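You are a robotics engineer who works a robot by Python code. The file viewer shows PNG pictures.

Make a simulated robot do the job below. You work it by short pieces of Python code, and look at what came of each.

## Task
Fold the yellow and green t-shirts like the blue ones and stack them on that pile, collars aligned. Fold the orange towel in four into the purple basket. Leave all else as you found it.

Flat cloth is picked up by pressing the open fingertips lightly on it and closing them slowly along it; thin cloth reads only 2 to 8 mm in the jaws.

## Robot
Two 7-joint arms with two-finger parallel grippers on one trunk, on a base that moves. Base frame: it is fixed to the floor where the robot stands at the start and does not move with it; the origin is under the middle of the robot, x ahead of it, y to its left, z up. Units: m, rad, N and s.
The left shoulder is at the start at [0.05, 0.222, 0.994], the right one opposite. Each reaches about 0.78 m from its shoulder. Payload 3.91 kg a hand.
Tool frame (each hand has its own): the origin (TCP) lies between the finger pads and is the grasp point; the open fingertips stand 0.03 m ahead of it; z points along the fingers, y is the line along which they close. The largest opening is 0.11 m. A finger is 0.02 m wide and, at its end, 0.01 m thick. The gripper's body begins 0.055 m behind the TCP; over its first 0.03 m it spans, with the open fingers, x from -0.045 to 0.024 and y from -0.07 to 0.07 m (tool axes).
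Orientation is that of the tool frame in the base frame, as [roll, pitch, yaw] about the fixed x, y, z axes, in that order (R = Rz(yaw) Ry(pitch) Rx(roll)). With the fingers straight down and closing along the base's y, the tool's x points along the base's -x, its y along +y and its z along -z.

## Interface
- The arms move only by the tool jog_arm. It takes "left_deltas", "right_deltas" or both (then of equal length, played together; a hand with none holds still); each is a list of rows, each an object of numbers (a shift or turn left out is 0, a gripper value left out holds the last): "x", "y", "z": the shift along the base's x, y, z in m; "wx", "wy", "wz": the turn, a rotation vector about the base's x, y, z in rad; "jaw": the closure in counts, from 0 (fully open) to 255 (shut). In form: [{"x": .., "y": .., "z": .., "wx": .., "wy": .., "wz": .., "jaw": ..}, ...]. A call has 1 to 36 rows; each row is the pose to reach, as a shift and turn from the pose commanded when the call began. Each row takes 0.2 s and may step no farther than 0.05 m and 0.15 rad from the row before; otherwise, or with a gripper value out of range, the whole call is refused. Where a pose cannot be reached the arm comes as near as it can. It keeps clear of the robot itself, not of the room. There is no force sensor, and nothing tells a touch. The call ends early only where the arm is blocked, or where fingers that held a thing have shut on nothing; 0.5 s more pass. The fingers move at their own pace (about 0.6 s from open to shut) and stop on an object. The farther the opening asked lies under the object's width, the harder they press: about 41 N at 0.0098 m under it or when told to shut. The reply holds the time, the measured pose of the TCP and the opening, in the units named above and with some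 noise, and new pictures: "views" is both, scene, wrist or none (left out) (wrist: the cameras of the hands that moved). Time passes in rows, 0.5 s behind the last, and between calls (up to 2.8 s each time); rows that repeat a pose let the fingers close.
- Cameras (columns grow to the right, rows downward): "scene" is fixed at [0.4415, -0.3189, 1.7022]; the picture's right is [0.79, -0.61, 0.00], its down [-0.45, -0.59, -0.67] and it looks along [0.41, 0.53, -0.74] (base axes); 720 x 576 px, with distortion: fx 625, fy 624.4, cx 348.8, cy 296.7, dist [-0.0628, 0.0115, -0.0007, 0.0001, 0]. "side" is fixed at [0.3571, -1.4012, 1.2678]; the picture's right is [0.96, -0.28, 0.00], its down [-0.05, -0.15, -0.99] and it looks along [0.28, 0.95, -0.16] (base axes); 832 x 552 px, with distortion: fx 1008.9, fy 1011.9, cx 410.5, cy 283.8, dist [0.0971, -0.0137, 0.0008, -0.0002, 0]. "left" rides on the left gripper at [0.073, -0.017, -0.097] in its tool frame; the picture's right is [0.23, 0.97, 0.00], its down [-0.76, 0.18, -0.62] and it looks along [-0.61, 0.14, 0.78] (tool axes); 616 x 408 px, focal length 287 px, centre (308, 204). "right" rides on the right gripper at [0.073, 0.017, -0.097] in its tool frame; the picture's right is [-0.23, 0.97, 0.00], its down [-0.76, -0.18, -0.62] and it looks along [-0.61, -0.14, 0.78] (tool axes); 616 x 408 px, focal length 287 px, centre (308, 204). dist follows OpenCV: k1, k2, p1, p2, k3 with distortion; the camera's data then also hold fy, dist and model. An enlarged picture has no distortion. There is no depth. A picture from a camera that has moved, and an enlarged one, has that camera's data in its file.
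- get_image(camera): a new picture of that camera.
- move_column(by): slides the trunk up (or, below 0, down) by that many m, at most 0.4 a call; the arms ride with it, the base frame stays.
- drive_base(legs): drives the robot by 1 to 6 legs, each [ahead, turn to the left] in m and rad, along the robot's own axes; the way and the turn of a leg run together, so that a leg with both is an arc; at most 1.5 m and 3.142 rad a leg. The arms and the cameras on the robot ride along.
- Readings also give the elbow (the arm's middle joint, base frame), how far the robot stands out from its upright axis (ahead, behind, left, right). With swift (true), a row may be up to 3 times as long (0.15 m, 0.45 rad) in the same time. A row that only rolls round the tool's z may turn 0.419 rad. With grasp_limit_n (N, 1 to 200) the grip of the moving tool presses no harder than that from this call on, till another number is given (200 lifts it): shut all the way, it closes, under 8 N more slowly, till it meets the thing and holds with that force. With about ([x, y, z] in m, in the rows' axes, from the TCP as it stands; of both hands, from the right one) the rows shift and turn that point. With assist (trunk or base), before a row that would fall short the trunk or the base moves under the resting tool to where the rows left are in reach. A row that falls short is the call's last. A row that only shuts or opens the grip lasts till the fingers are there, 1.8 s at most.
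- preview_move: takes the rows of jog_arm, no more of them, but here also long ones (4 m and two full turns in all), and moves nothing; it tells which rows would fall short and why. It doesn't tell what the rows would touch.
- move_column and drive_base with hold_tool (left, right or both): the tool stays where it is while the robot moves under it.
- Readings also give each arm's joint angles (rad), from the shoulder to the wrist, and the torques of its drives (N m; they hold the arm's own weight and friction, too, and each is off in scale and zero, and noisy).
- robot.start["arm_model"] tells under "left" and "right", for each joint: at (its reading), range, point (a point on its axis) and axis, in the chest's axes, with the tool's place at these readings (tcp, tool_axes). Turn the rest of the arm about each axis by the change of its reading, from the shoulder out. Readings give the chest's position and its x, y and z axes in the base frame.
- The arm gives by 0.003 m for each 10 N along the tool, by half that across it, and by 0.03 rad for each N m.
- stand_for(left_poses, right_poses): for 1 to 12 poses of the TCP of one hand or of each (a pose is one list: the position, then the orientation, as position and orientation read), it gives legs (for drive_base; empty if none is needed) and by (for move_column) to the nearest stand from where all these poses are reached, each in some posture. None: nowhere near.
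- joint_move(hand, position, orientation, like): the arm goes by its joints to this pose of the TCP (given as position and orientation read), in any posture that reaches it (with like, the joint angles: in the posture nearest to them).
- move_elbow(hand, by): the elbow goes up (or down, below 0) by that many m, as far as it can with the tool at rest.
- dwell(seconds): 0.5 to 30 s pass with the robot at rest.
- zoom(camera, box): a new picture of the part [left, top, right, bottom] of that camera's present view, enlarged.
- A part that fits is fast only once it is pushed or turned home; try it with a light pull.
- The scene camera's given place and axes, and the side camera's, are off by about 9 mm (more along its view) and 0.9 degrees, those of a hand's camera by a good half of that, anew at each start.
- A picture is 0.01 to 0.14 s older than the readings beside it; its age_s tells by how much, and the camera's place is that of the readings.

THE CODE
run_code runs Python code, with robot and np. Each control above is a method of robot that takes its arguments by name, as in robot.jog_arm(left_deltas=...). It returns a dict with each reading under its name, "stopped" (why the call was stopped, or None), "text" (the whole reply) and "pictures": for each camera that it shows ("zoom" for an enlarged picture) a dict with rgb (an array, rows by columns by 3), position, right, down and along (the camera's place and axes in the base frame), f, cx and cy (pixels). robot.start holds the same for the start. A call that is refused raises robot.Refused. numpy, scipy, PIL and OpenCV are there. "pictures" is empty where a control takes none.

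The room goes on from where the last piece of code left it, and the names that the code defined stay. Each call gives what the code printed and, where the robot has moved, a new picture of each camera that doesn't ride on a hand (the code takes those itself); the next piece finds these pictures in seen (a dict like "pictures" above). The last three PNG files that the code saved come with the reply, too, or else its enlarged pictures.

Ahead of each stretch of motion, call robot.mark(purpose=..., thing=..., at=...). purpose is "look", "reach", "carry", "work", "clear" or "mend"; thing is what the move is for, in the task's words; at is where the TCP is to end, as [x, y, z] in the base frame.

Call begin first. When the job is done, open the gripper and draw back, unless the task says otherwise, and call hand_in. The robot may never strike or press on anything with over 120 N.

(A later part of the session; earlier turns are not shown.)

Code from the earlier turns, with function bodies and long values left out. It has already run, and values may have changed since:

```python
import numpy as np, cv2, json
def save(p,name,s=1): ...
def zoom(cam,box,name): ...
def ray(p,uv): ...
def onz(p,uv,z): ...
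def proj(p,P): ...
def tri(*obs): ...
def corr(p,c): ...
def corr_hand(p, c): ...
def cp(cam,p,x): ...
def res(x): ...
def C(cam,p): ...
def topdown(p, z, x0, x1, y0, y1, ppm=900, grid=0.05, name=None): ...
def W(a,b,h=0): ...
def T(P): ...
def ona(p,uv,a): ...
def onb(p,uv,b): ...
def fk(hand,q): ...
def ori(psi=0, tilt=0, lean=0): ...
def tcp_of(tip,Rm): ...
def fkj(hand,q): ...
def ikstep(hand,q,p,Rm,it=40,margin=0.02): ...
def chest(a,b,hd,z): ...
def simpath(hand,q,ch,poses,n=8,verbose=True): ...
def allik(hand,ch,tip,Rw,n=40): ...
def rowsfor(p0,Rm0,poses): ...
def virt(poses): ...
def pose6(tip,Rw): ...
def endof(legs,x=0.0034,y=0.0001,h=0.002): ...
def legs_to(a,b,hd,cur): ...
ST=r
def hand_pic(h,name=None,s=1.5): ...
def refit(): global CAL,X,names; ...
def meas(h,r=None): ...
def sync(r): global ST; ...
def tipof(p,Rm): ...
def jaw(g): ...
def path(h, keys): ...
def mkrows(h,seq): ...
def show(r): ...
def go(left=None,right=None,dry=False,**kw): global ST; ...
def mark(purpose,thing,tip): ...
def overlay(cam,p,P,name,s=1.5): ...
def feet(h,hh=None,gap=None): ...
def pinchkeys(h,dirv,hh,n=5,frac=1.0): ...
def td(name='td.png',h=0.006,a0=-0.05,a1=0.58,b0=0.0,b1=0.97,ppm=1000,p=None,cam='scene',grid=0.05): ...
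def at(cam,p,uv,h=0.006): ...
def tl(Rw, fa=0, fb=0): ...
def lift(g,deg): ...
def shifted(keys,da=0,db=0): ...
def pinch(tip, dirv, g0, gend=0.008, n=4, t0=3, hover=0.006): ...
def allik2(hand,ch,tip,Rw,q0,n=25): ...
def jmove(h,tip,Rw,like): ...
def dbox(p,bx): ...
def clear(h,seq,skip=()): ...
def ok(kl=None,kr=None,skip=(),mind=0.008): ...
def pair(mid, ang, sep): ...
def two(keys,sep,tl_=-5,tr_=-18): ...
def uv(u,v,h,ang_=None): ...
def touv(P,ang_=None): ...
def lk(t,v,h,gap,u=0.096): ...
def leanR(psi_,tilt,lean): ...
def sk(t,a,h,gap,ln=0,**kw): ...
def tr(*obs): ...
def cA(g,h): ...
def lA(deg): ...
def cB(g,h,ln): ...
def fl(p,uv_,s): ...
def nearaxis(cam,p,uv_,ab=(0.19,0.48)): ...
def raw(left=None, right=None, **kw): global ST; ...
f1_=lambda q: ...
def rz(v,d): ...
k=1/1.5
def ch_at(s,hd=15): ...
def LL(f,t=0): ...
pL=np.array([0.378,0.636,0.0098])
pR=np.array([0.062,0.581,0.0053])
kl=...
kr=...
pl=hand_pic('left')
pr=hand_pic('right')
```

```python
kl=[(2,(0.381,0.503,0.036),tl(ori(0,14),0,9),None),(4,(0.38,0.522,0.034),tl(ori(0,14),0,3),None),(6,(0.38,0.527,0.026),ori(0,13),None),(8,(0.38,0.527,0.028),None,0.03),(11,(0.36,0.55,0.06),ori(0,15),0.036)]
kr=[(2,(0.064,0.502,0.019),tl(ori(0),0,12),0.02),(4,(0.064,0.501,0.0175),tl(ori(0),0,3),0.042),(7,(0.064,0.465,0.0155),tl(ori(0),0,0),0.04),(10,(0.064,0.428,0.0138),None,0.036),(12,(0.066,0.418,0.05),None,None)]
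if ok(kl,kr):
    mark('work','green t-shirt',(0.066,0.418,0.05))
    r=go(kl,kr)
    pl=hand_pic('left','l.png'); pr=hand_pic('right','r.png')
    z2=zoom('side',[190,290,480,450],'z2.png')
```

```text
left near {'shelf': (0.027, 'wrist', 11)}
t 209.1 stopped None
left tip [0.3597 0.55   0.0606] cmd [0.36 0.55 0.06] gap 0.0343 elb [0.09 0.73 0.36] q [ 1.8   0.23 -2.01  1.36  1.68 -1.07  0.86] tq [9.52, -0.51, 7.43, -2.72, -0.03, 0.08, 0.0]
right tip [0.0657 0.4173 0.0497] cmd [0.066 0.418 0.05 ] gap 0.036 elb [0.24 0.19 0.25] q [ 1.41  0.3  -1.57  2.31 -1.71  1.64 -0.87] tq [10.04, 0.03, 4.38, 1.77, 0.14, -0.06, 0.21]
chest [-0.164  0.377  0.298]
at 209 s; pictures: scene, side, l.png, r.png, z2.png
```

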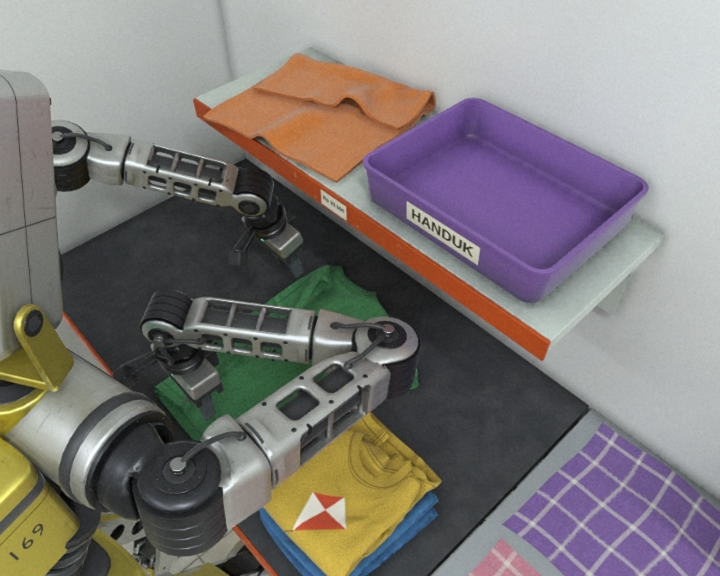

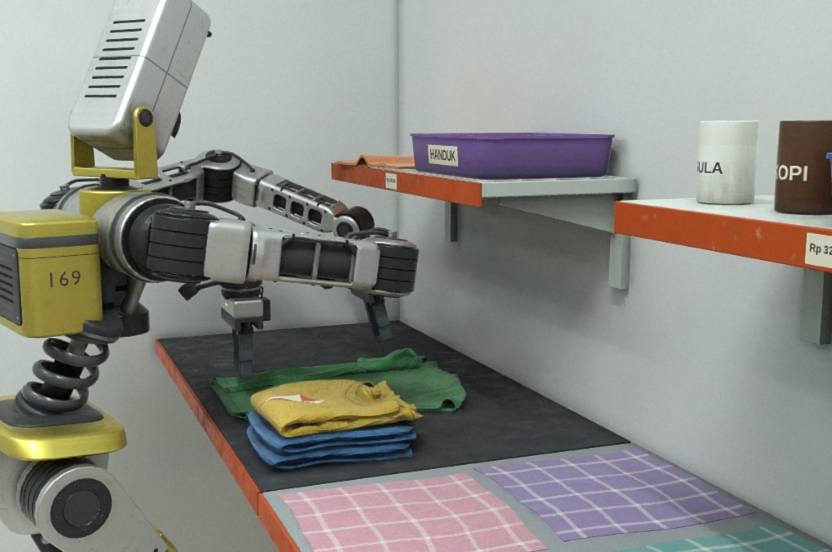

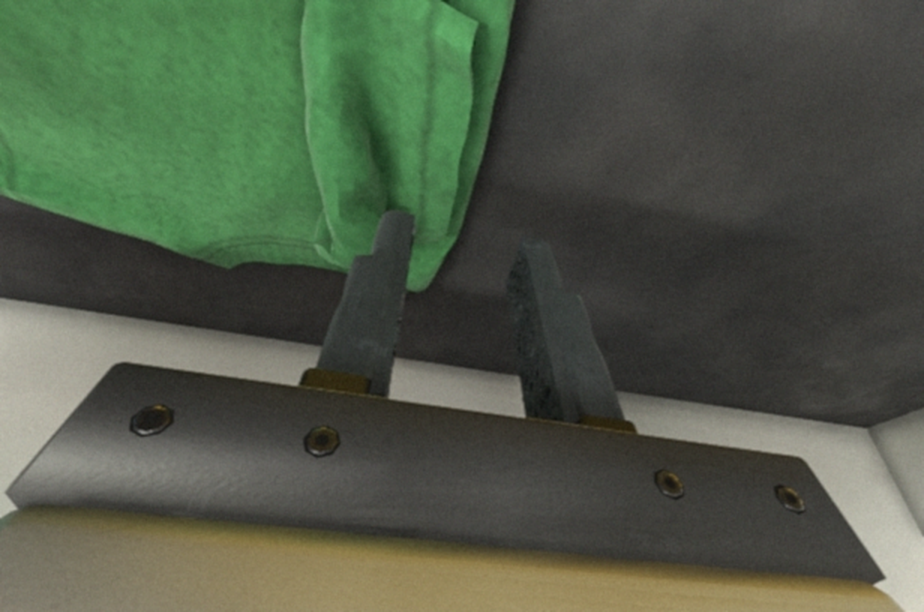

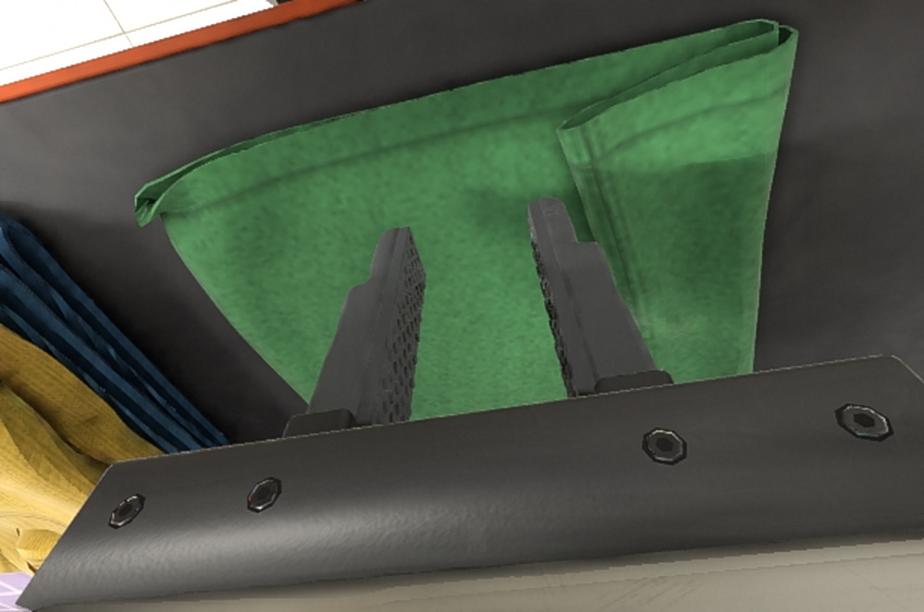

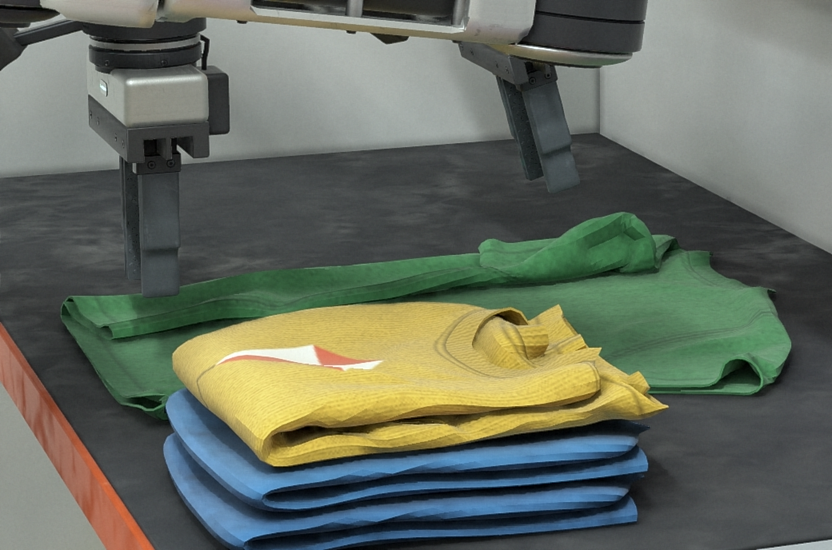

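```python
td('td1.png',h=0.018,a0=0.26,a1=0.50,b0=0.40,b1=0.62,ppm=3300,p=pl,cam='left',grid=0.02)
z1=zoom('scene',[255,240,385,345],'z1.png')
z3=zoom('side',[335,325,455,405],'z3.png')
```

```text
at 209 s; pictures: td1.png, z1.png, z3.png
```

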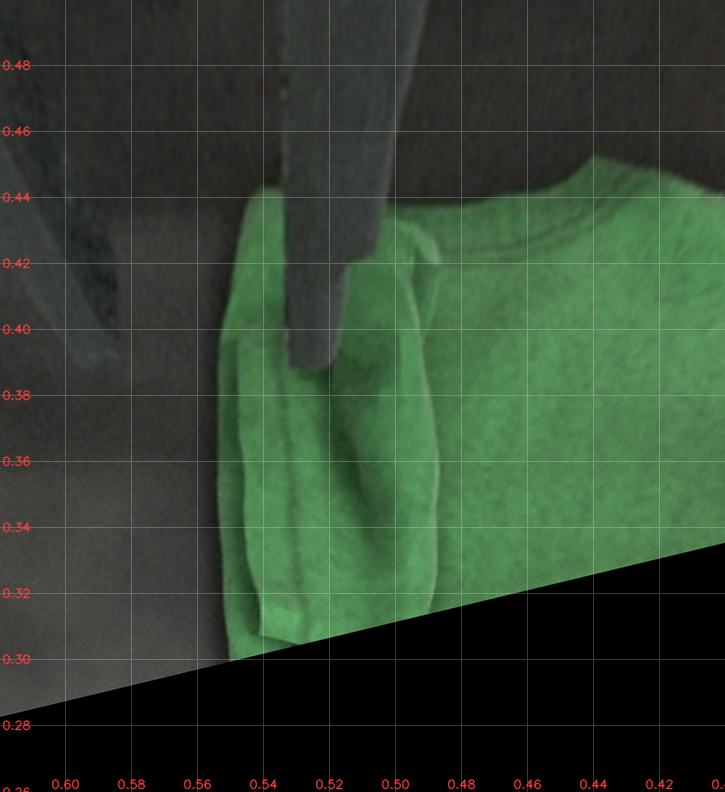

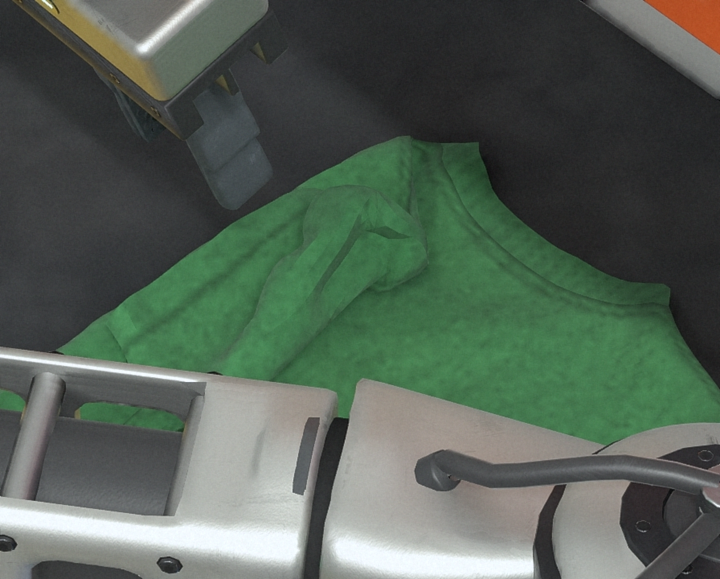

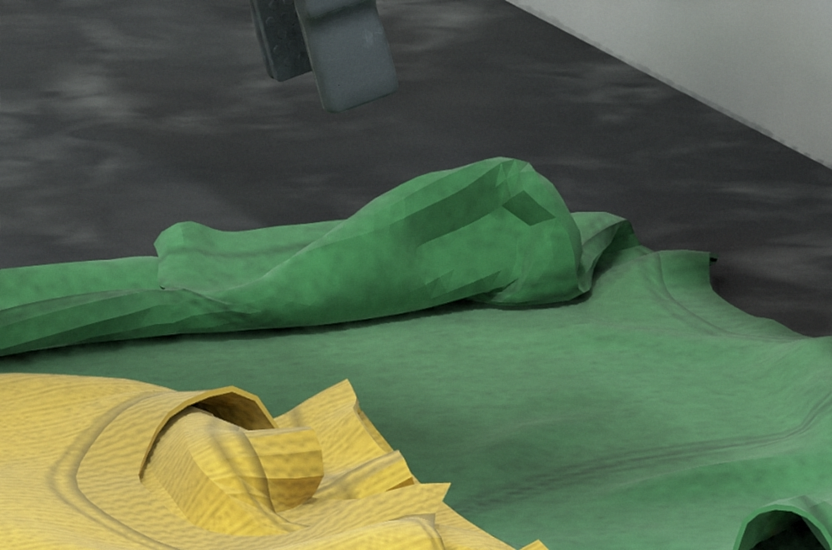

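```python
zl=zoom('left',[185,0,365,120],'zl.png')
print('corner',tr(('left',pl,(477*k,22*k)),('side',z3,(178,223))),tr(('left',pl,(477*k,22*k)),('scene',z1,(113,312))))
print('corner2',tr(('left',pl,(441*k,2*k)),('side',z3,(155,244))))
print('lump',tr(('scene',z1,(360,205)),('side',z3,(515,163))))
print('foldtop',tr(('scene',z1,(408,138)),('side',z3,(615,214))),tr(('scene',z1,(408,138)),('left',pl,(420*k,290*k))))
cs=C('side',z3)
for uv in[(250,229),(300,224),(345,219),(100,260),(20,267)]: print(uv,onb(cs,uv,0.54).round(3))
```

```text
corner (array([0.309, 0.54 , 0.026]), [0.0038, 0.0038]) (array([0.308, 0.541, 0.022]), [0.002, 0.002])
corner2 (array([0.303, 0.53 , 0.025]), [0.0001, 0.0001])
lump (array([0.394, 0.504, 0.044]), [0.0018, 0.0018])
foldtop (array([0.439, 0.535, 0.021]), [0.0013, 0.0013]) (array([0.447, 0.542, 0.013]), [0.0012, 0.0012])
(250, 229) [0.333 0.54  0.024]
(300, 224) [0.347 0.54  0.024]
(345, 219) [0.36  0.54  0.024]
(100, 260) [0.29  0.54  0.019]
(20, 267) [0.268 0.54  0.019]
at 209 s; pictures: zl.png
```

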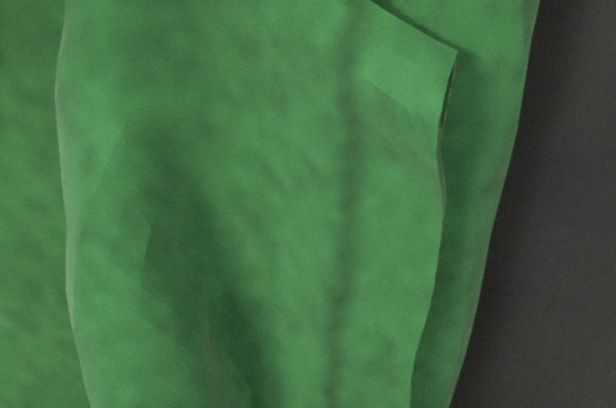

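```python
kl=[(3,(0.372,0.578,0.032),ori(0,13),0.0),(5,(0.372,0.566,0.0195),None,None),(8,(0.371,0.52,0.019),None,None),(11,(0.368,0.46,0.0168),None,None),(14,(0.362,0.40,0.0155),None,None),(16,(0.345,0.395,0.05),ori(0,15),0.02)]
kr=[(4,(0.15,0.36,0.06),ori(-4,0),None),(9,(0.29,0.27,0.062),ori(-15,3),None),(13,(0.325,0.215,0.045),ori(-20,0),0.038)]
if ok(kl,kr):
    mark('work','green t-shirt',(0.345,0.395,0.05))
    r=go(kl,kr)
    pl=hand_pic('left','l.png'); pr=hand_pic('right','r.png')
    z2=zoom('side',[250,300,500,450],'z2.png')
```

```text
left near {'shelf': (0.035, 'fore', 1)}
right near {'shelf': (0.019, 'wrist', 10)}
t 212.9 stopped None
left tip [0.3445 0.3947 0.0505] cmd [0.345 0.395 0.05 ] gap 0.0201 elb [0.12 0.61 0.35] q [ 1.77 -0.17 -1.97  1.18  1.69 -1.12  1.08] tq [8.68, 1.81, 6.94, -2.83, -0.08, 0.08, 0.01]
right tip [0.3244 0.2146 0.0447] cmd [0.325 0.215 0.045] gap 0.036 elb [ 0.16 -0.02  0.27] q [ 1.41  1.06 -1.47  1.84 -1.66  1.55 -1.75] tq [10.94, 1.55, 5.46, 2.15, 0.06, -0.09, 0.24]
chest [-0.164  0.378  0.297]
at 213 s; pictures: scene, side, l.png, r.png, z2.png
```

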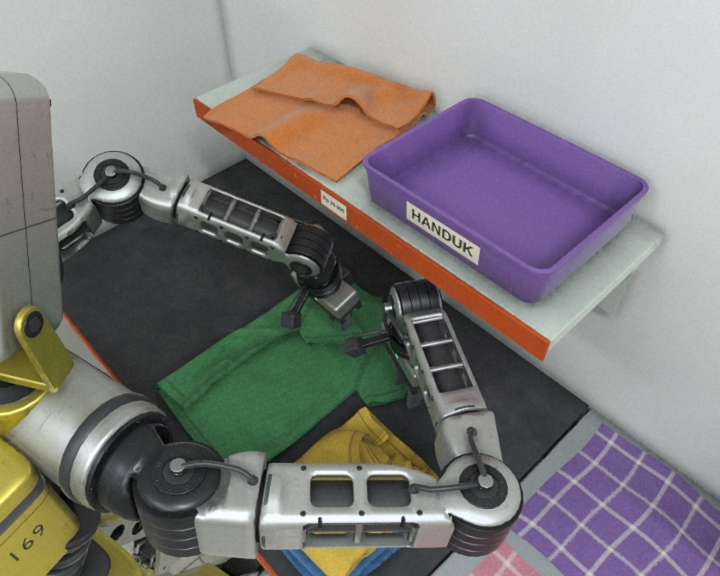

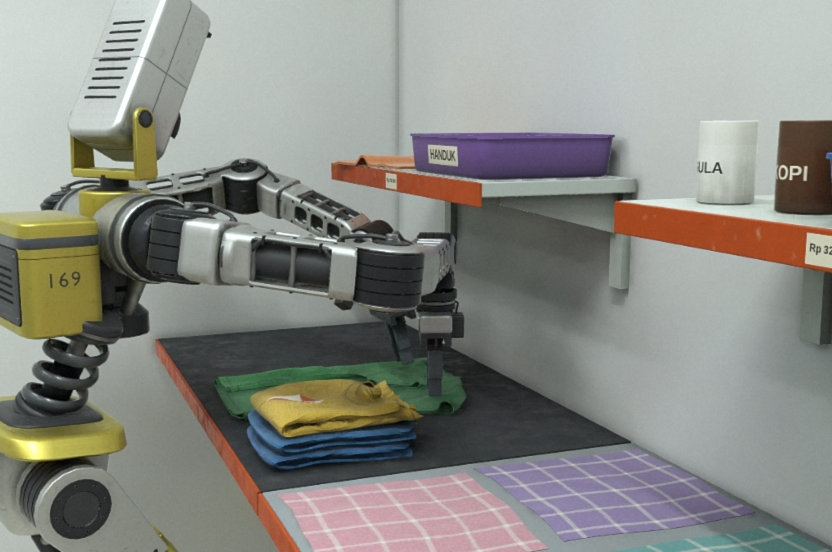

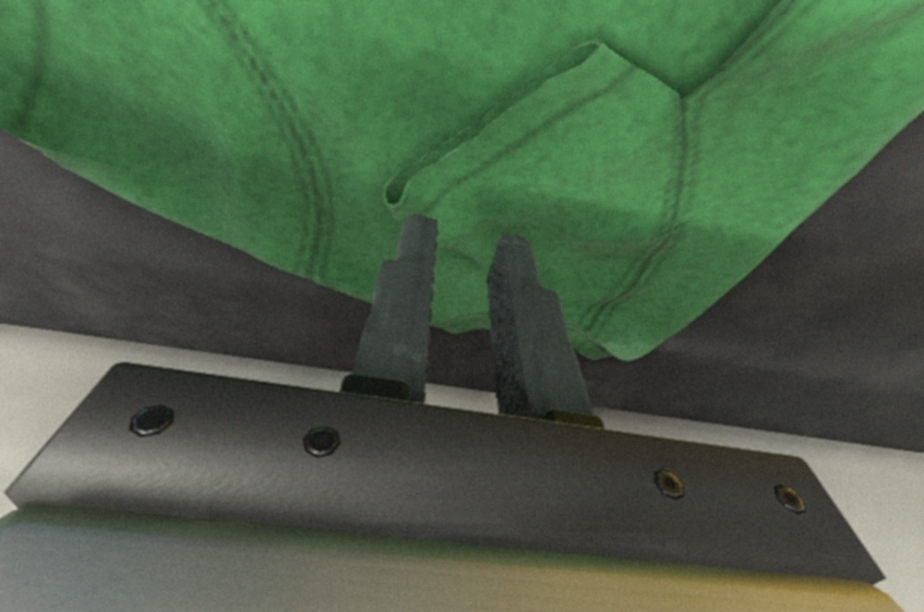

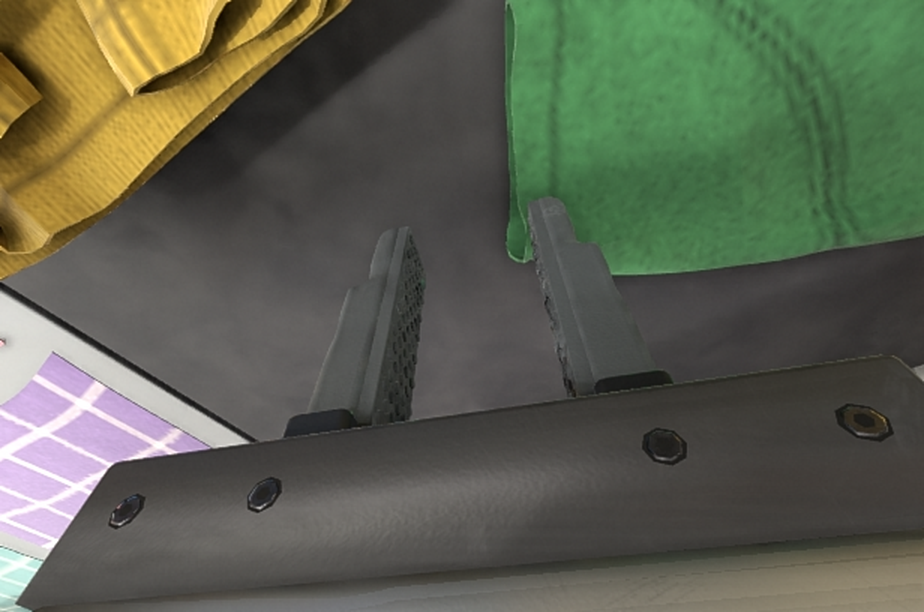

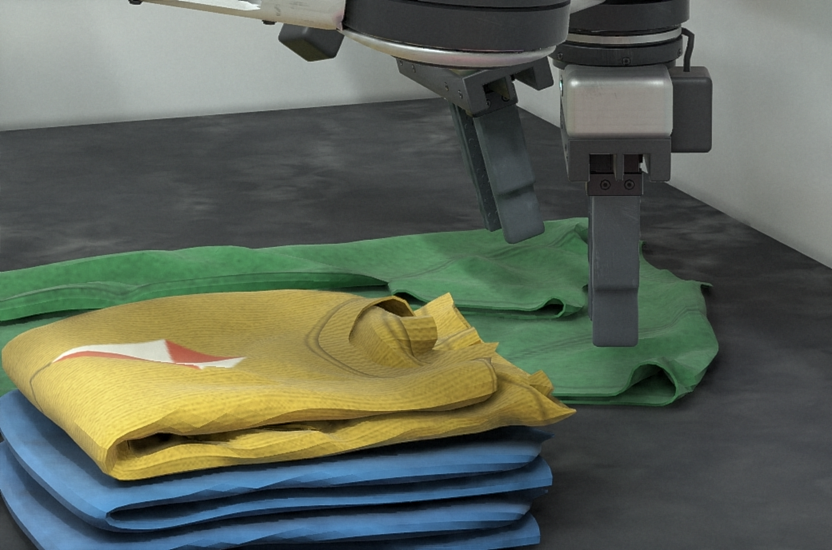

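```python
td('td.png',h=0.010,a0=-0.02,a1=0.56,b0=0.15,b1=0.7,ppm=1500)
td('td1.png',h=0.012,a0=0.24,a1=0.50,b0=0.25,b1=0.60,ppm=2600,p=pl,cam='left',grid=0.02)
print('cuffR',at('right',pr,(506*k,5*k),0.005),at('right',pr,(508*k,150*k),0.005),at('right',pr,(510*k,258*k),0.005))
print('cuffL',at('left',pl,(387*k,200*k),0.014),at('left',pl,(598*k,43*k),0.012))
```

```text
cuffR [0.279 0.255 0.005] [0.319 0.234 0.005] [0.362 0.211 0.005]
cuffL [0.363 0.365 0.014] [0.288 0.422 0.012]
at 213 s; pictures: td.png, td1.png
```

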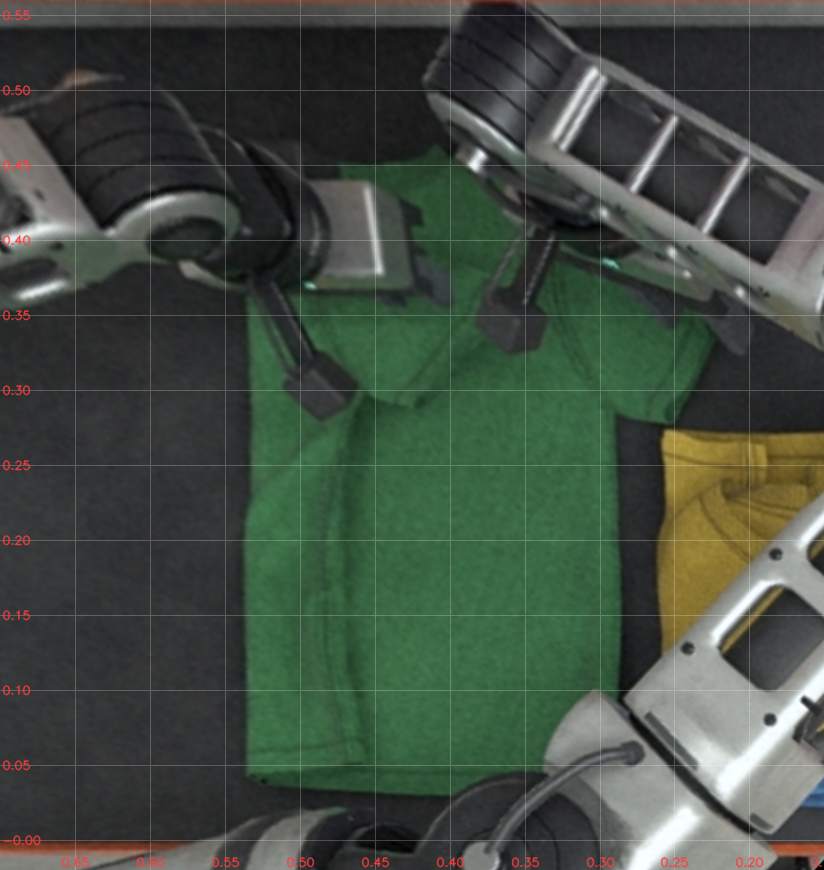

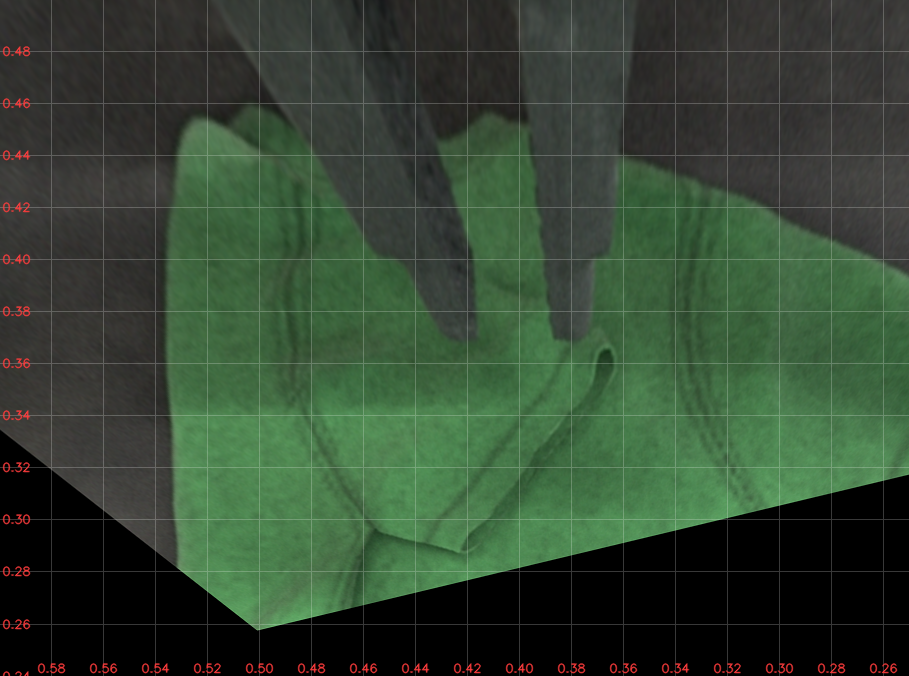

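```python
pR=np.array([0.337,0.250,0.0053]); pL=np.array([0.065,0.311,0.0053])
kl=[(5,(0.22,0.36,0.06),ori(0,8),0.03),(10,(0.075,0.314,0.045),ori(0,0),0.036),(11,pL+[0,0,0.034],None,None)]
kr=[(6,(0.328,0.225,0.045),ori(-23,0),None),(11,pR+[0,0,0.034],ori(-28,0),0.036)]
if ok(kl,kr):
    mark('reach','green t-shirt',pL)
    r=go(kl,kr)
    pl=hand_pic('left'); pr=hand_pic('right')
    td('td1.png',h=0.007,a0=0.0,a1=0.16,b0=0.22,b1=0.42,ppm=4000,p=pl,cam='left',grid=0.02)
    overlay('right',pr,feet('right',0.006),'r.png')
```

```text
left near {'shelf': (0.038, 'wrist', 1)}
right near {'shelf': (0.034, 'wrist', 6)}
t 215.4 stopped None
left tip [0.0648 0.311  0.0394] cmd [0.065  0.311  0.0393] gap 0.034 elb [0.11 0.57 0.38] q [ 1.89 -0.31 -1.85  1.87  1.77 -1.14  1.83] tq [5.28, 2.9, 7.32, -1.68, 0.05, 0.07, 0.0]
right tip [0.3372 0.2496 0.0386] cmd [0.337  0.25   0.0393] gap 0.036 elb [0.18 0.01 0.27] q [ 1.4   0.94 -1.48  1.76 -1.67  1.55 -1.58] tq [11.79, 1.75, 5.62, 1.88, 0.07, -0.11, 0.23]
chest [-0.164  0.377  0.297]
at 215 s; pictures: scene, side, td1.png, r.png
```

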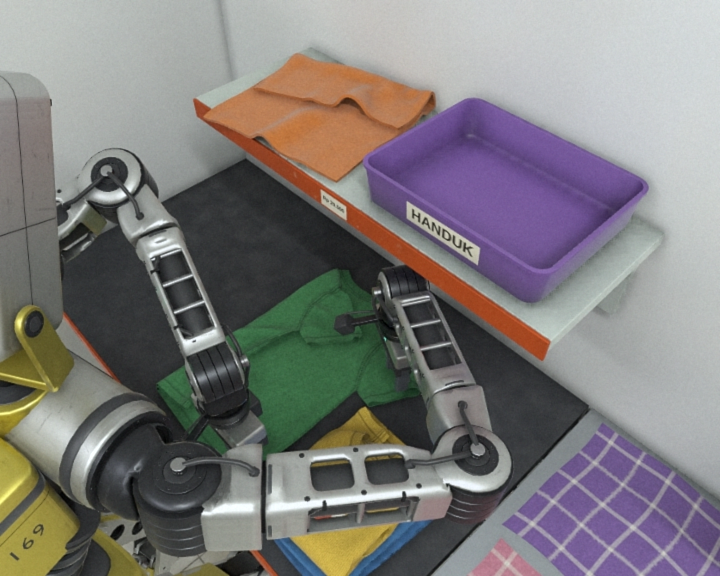

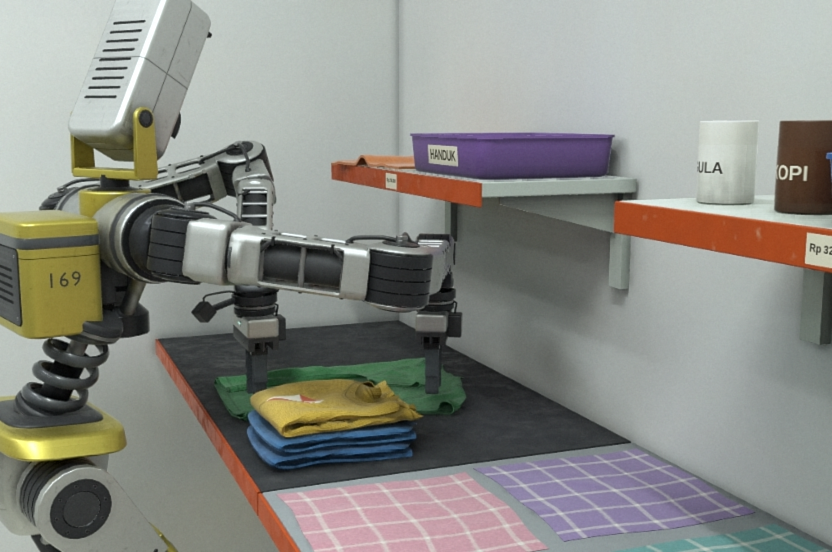

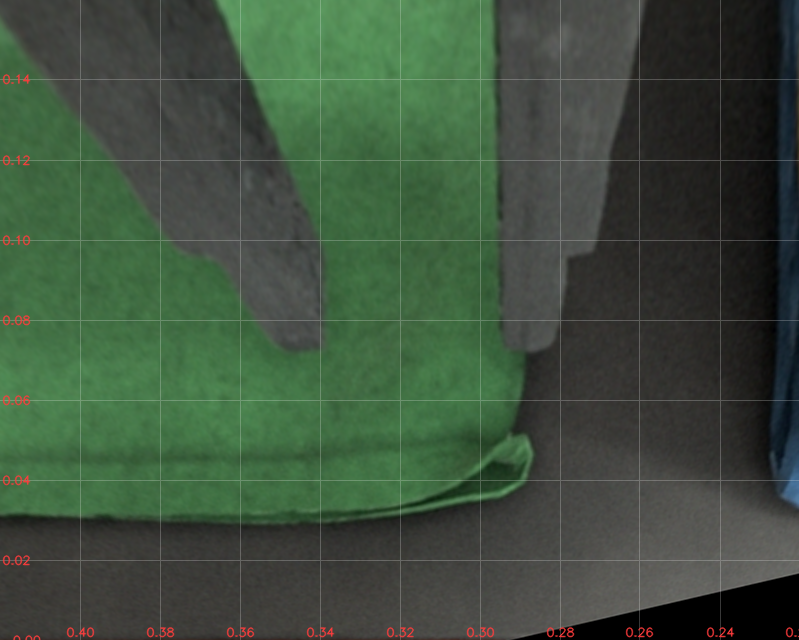

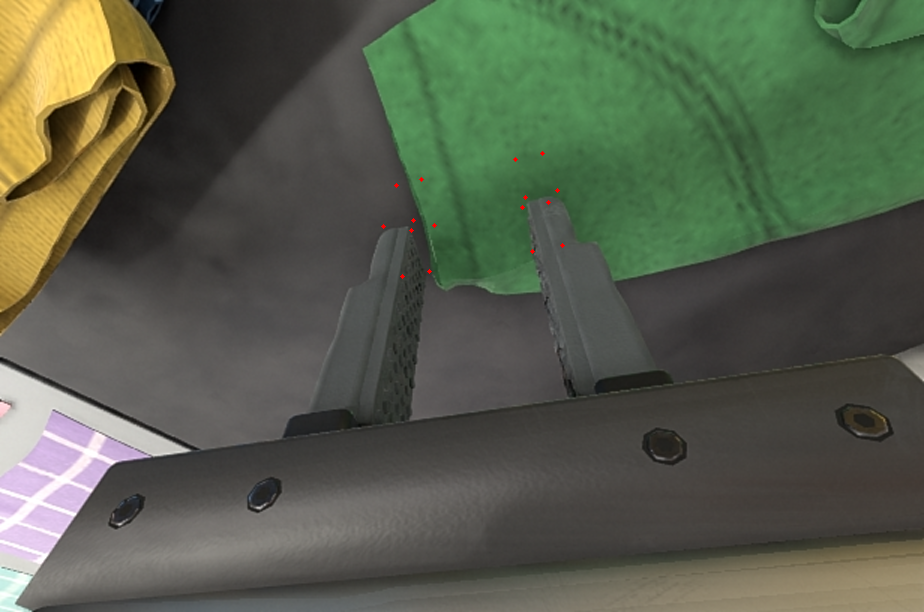

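```python
pR=np.array([0.3375,0.251,0.0053])
kl=pinch(pL,(0,1),0.036,gend=0.006,n=4,t0=3)
kr=pinch(pR,(0.47,0.883),0.036,gend=0.006,n=4,t0=3)
if ok(kl,kr):
    mark('reach','green t-shirt',pR)
    r=go(kl,kr)
    if min(r['left_finger_gap'],r['right_finger_gap'])>0.0015:
        kl=[(3,(0.065,0.331,0.022),ori(0,0),None),(7,(0.065,0.358,0.04),tl(ori(0),0,-8),None),(11,(0.065,0.382,0.031),tl(ori(0),0,-16),None),(14,(0.065,0.392,0.02),tl(ori(0),0,-20),None)]
        kr=[(3,(0.345,0.285,0.045),tl(ori(-20),10),None),(7,(0.345,0.357,0.072),tl(ori(-4),22,-3),None),(11,(0.345,0.425,0.048),tl(ori(12),14,-8),None),(14,(0.345,0.451,0.025),tl(ori(20),6,-12),None)]
        if ok(kl,kr):
            mark('work','green t-shirt',(0.345,0.451,0.025))
            r=go(kl,kr)
    pl=hand_pic('left','l.png'); pr=hand_pic('right','r.png')
    td('td.png',h=0.012,a0=-0.02,a1=0.56,b0=0.15,b1=0.7,ppm=1500)
```

```text
t 217.3 stopped None
left tip [0.0656 0.3252 0.0062] cmd [0.065  0.326  0.0053] gap 0.0027 elb [0.12 0.58 0.35] q [ 1.8  -0.28 -1.93  1.89  1.66 -1.11  1.86] tq [5.57, 1.25, 5.75, -0.43, 0.04, -0.02, 0.08]
right tip [0.3448 0.263  0.0066] cmd [0.3445 0.2642 0.0053] gap 0.0044 elb [0.19 0.02 0.25] q [ 1.35  0.88 -1.5   1.7  -1.73  1.48 -1.57] tq [10.9, 2.44, 5.07, 2.44, 0.06, -0.37, 0.24]
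chest [-0.164  0.377  0.297]
right near {'shelf': (0.024, 'elbow', 10)}
t 220.8 stopped None
left tip [0.0649 0.3918 0.0202] cmd [0.065 0.392 0.02 ] gap 0.0027 elb [0.09 0.73 0.34] q [ 1.74  0.24 -1.98  2.26  1.38 -0.85  1.8 ] tq [6.38, -0.68, 6.75, -0.23, 0.04, 0.26, 0.05]
right tip [0.3446 0.4509 0.0249] cmd [0.345 0.451 0.025] gap 0.0041 elb [0.24 0.22 0.27] q [ 1.48  0.18 -1.62  1.24 -1.79  1.65 -2.16] tq [14.58, 0.29, 4.87, 1.38, 0.02, 0.09, 0.17]
chest [-0.164  0.377  0.297]
at 221 s; pictures: scene, side, l.png, r.png, td.png
```

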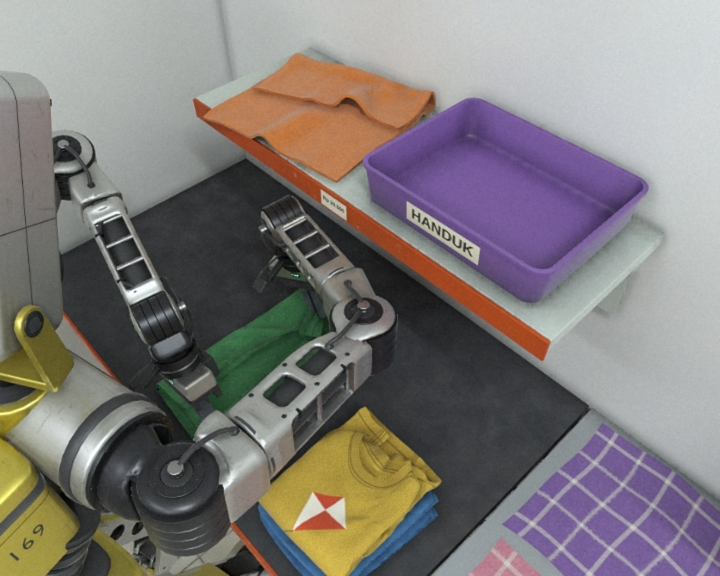

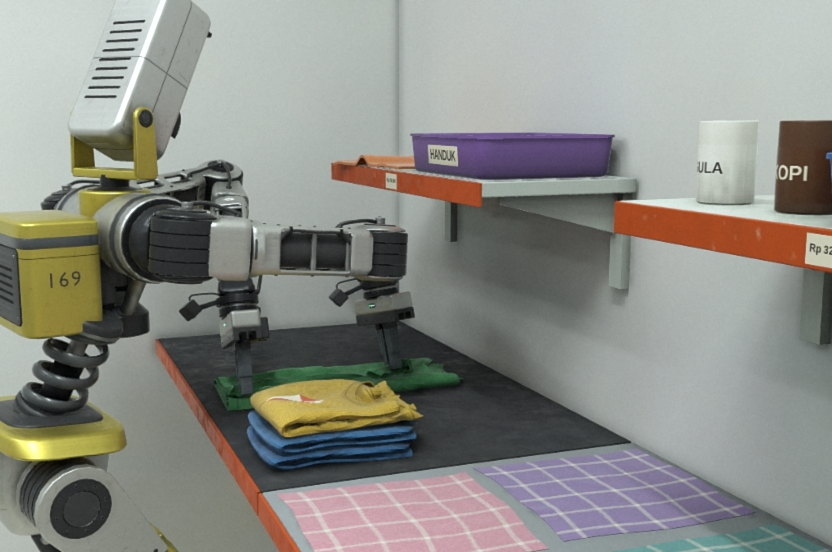

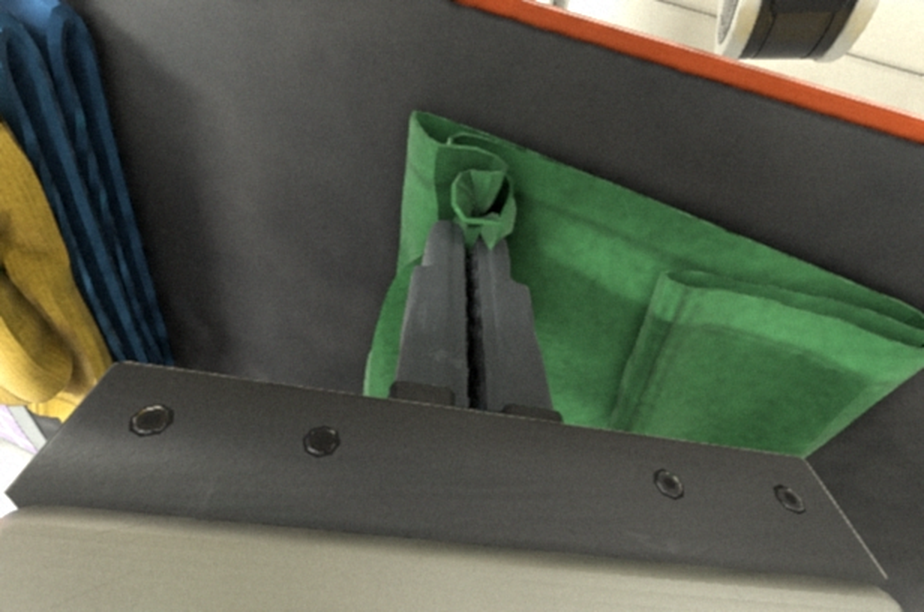

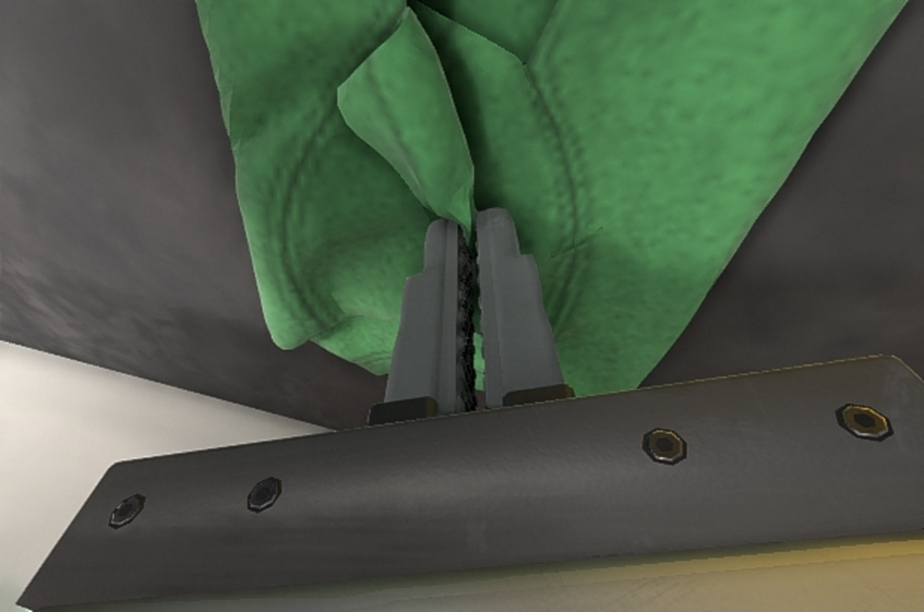

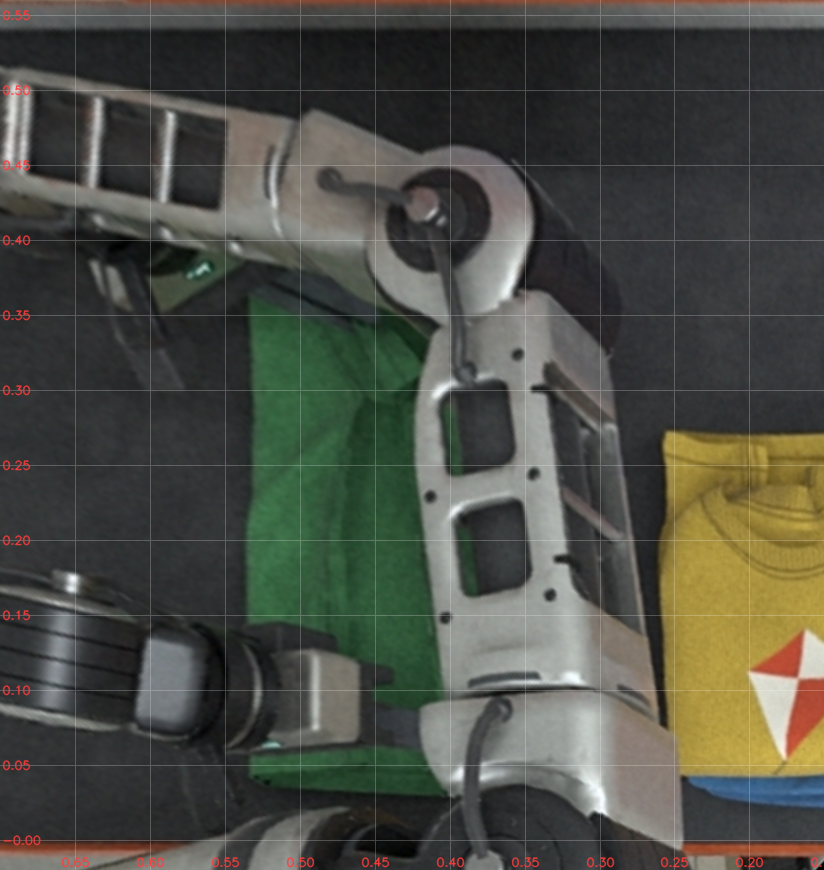

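```python
for uv in[(197,5),(232,140),(240,200),(258,280),(278,348)]: print('Rfold',at('right',pr,(uv[0]*k,uv[1]*k),0.011))
for uv in[(905,5),(790,175),(640,385)]: print('Lfold',at('right',pr,(uv[0]*k,uv[1]*k),0.011))
for uv in[(413,113),(400,250),(366,385)]: print('Rfold hem',at('left',pl,(uv[0]*k,uv[1]*k),0.009))
print('cuff corner',at('right',pr,(338*k,90*k),0.03),at('right',pr,(408*k,8*k),0.03))
td('td1.png',h=0.012,a0=0.24,a1=0.50,b0=0.3,b1=0.60,ppm=3000,p=pr,cam='right',grid=0.02)
z2=zoom('side',[250,320,500,450],'z2.png')
```

```text
Rfold [0.296 0.359 0.011]
Rfold [0.336 0.359 0.011]
Rfold [0.361 0.355 0.011]
Rfold [0.405 0.352 0.011]
Rfold [0.455 0.352 0.011]
Lfold [0.269 0.533 0.011]
Lfold [0.309 0.534 0.011]
Lfold [0.412 0.534 0.011]
Rfold hem [0.031 0.362 0.009]
Rfold hem [0.083 0.366 0.009]
Rfold hem [0.169 0.359 0.009]
cuff corner [0.304 0.41  0.03 ] [0.283 0.428 0.03 ]
at 221 s; pictures: td1.png, z2.png
```

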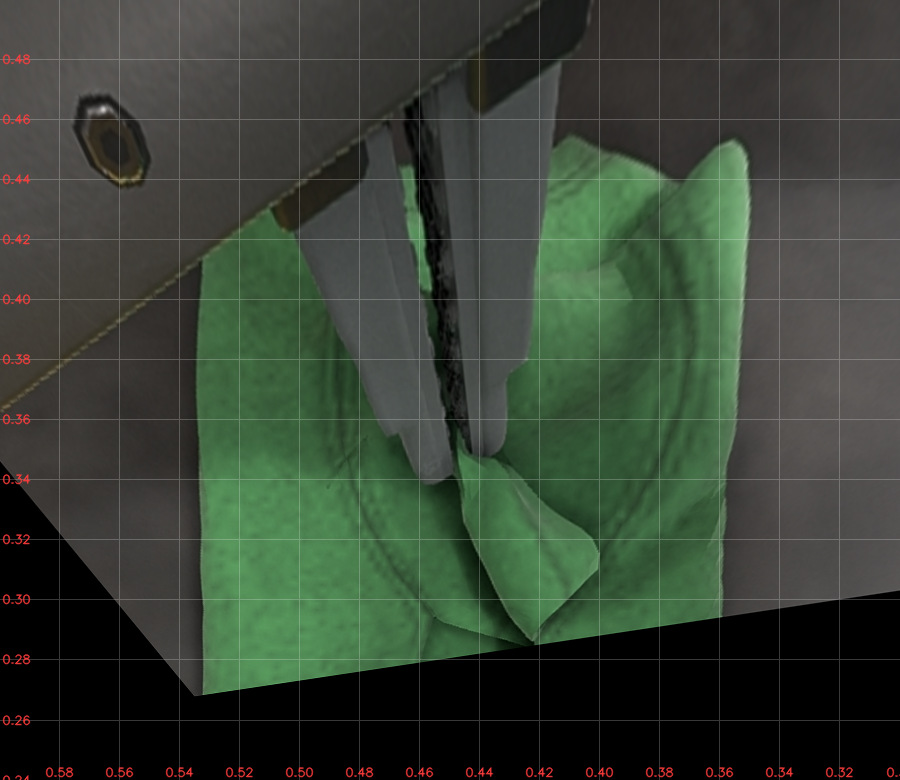

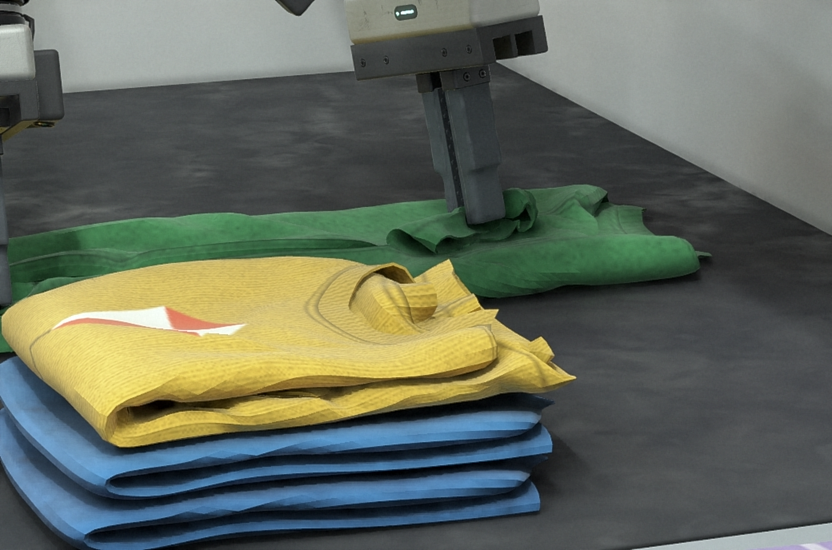

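```python
kl=[(2,(0.065,0.393,0.02),tl(ori(0),0,-13),0.0),(4,(0.065,0.392,0.0195),tl(ori(0),0,-4),0.025),(6,(0.064,0.392,0.0195),tl(ori(0),0,5),0.042),(9,(0.063,0.43,0.0205),tl(ori(0),0,12),0.04),(12,(0.063,0.468,0.019),None,0.036),(14,(0.07,0.48,0.055),None,None)]
kr=[(2,(0.345,0.469,0.026),tl(ori(20),5,-8),0.0),(4,(0.345,0.47,0.025),tl(ori(20),4,-2),0.03),(6,(0.345,0.468,0.0245),tl(ori(20),2,5),0.052),(9,(0.335,0.505,0.026),tl(ori(20),0,10),0.046),(12,(0.322,0.548,0.0245),None,0.04),(14,(0.32,0.553,0.055),tl(ori(20),8,10),None)]
if ok(kl,kr):
    mark('work','green t-shirt',(0.32,0.553,0.055))
    r=go(kl,kr)
    pl=hand_pic('left','l.png'); pr=hand_pic('right','r.png')
    z2=zoom('side',[190,310,480,450],'z2.png')
```

```text
right near {'shelf': (0.031, 'wrist', 14)}
t 224.0 stopped None
left tip [0.0706 0.48   0.0558] cmd [0.07  0.48  0.055] gap 0.0357 elb [0.09 0.69 0.41] q [ 1.98  0.1  -1.96  2.21  1.75 -1.27  1.72] tq [5.9, 0.78, 5.71, -1.63, 0.1, -0.14, 0.05]
right tip [0.3203 0.5525 0.0546] cmd [0.32  0.553 0.055] gap 0.0418 elb [0.23 0.23 0.26] q [ 1.46  0.14 -1.5   1.33 -1.81  1.4  -2.04] tq [15.0, -0.32, 5.63, 2.06, 0.11, -0.23, 0.2]
chest [-0.164  0.377  0.298]
at 224 s; pictures: scene, side, l.png, r.png, z2.png
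```

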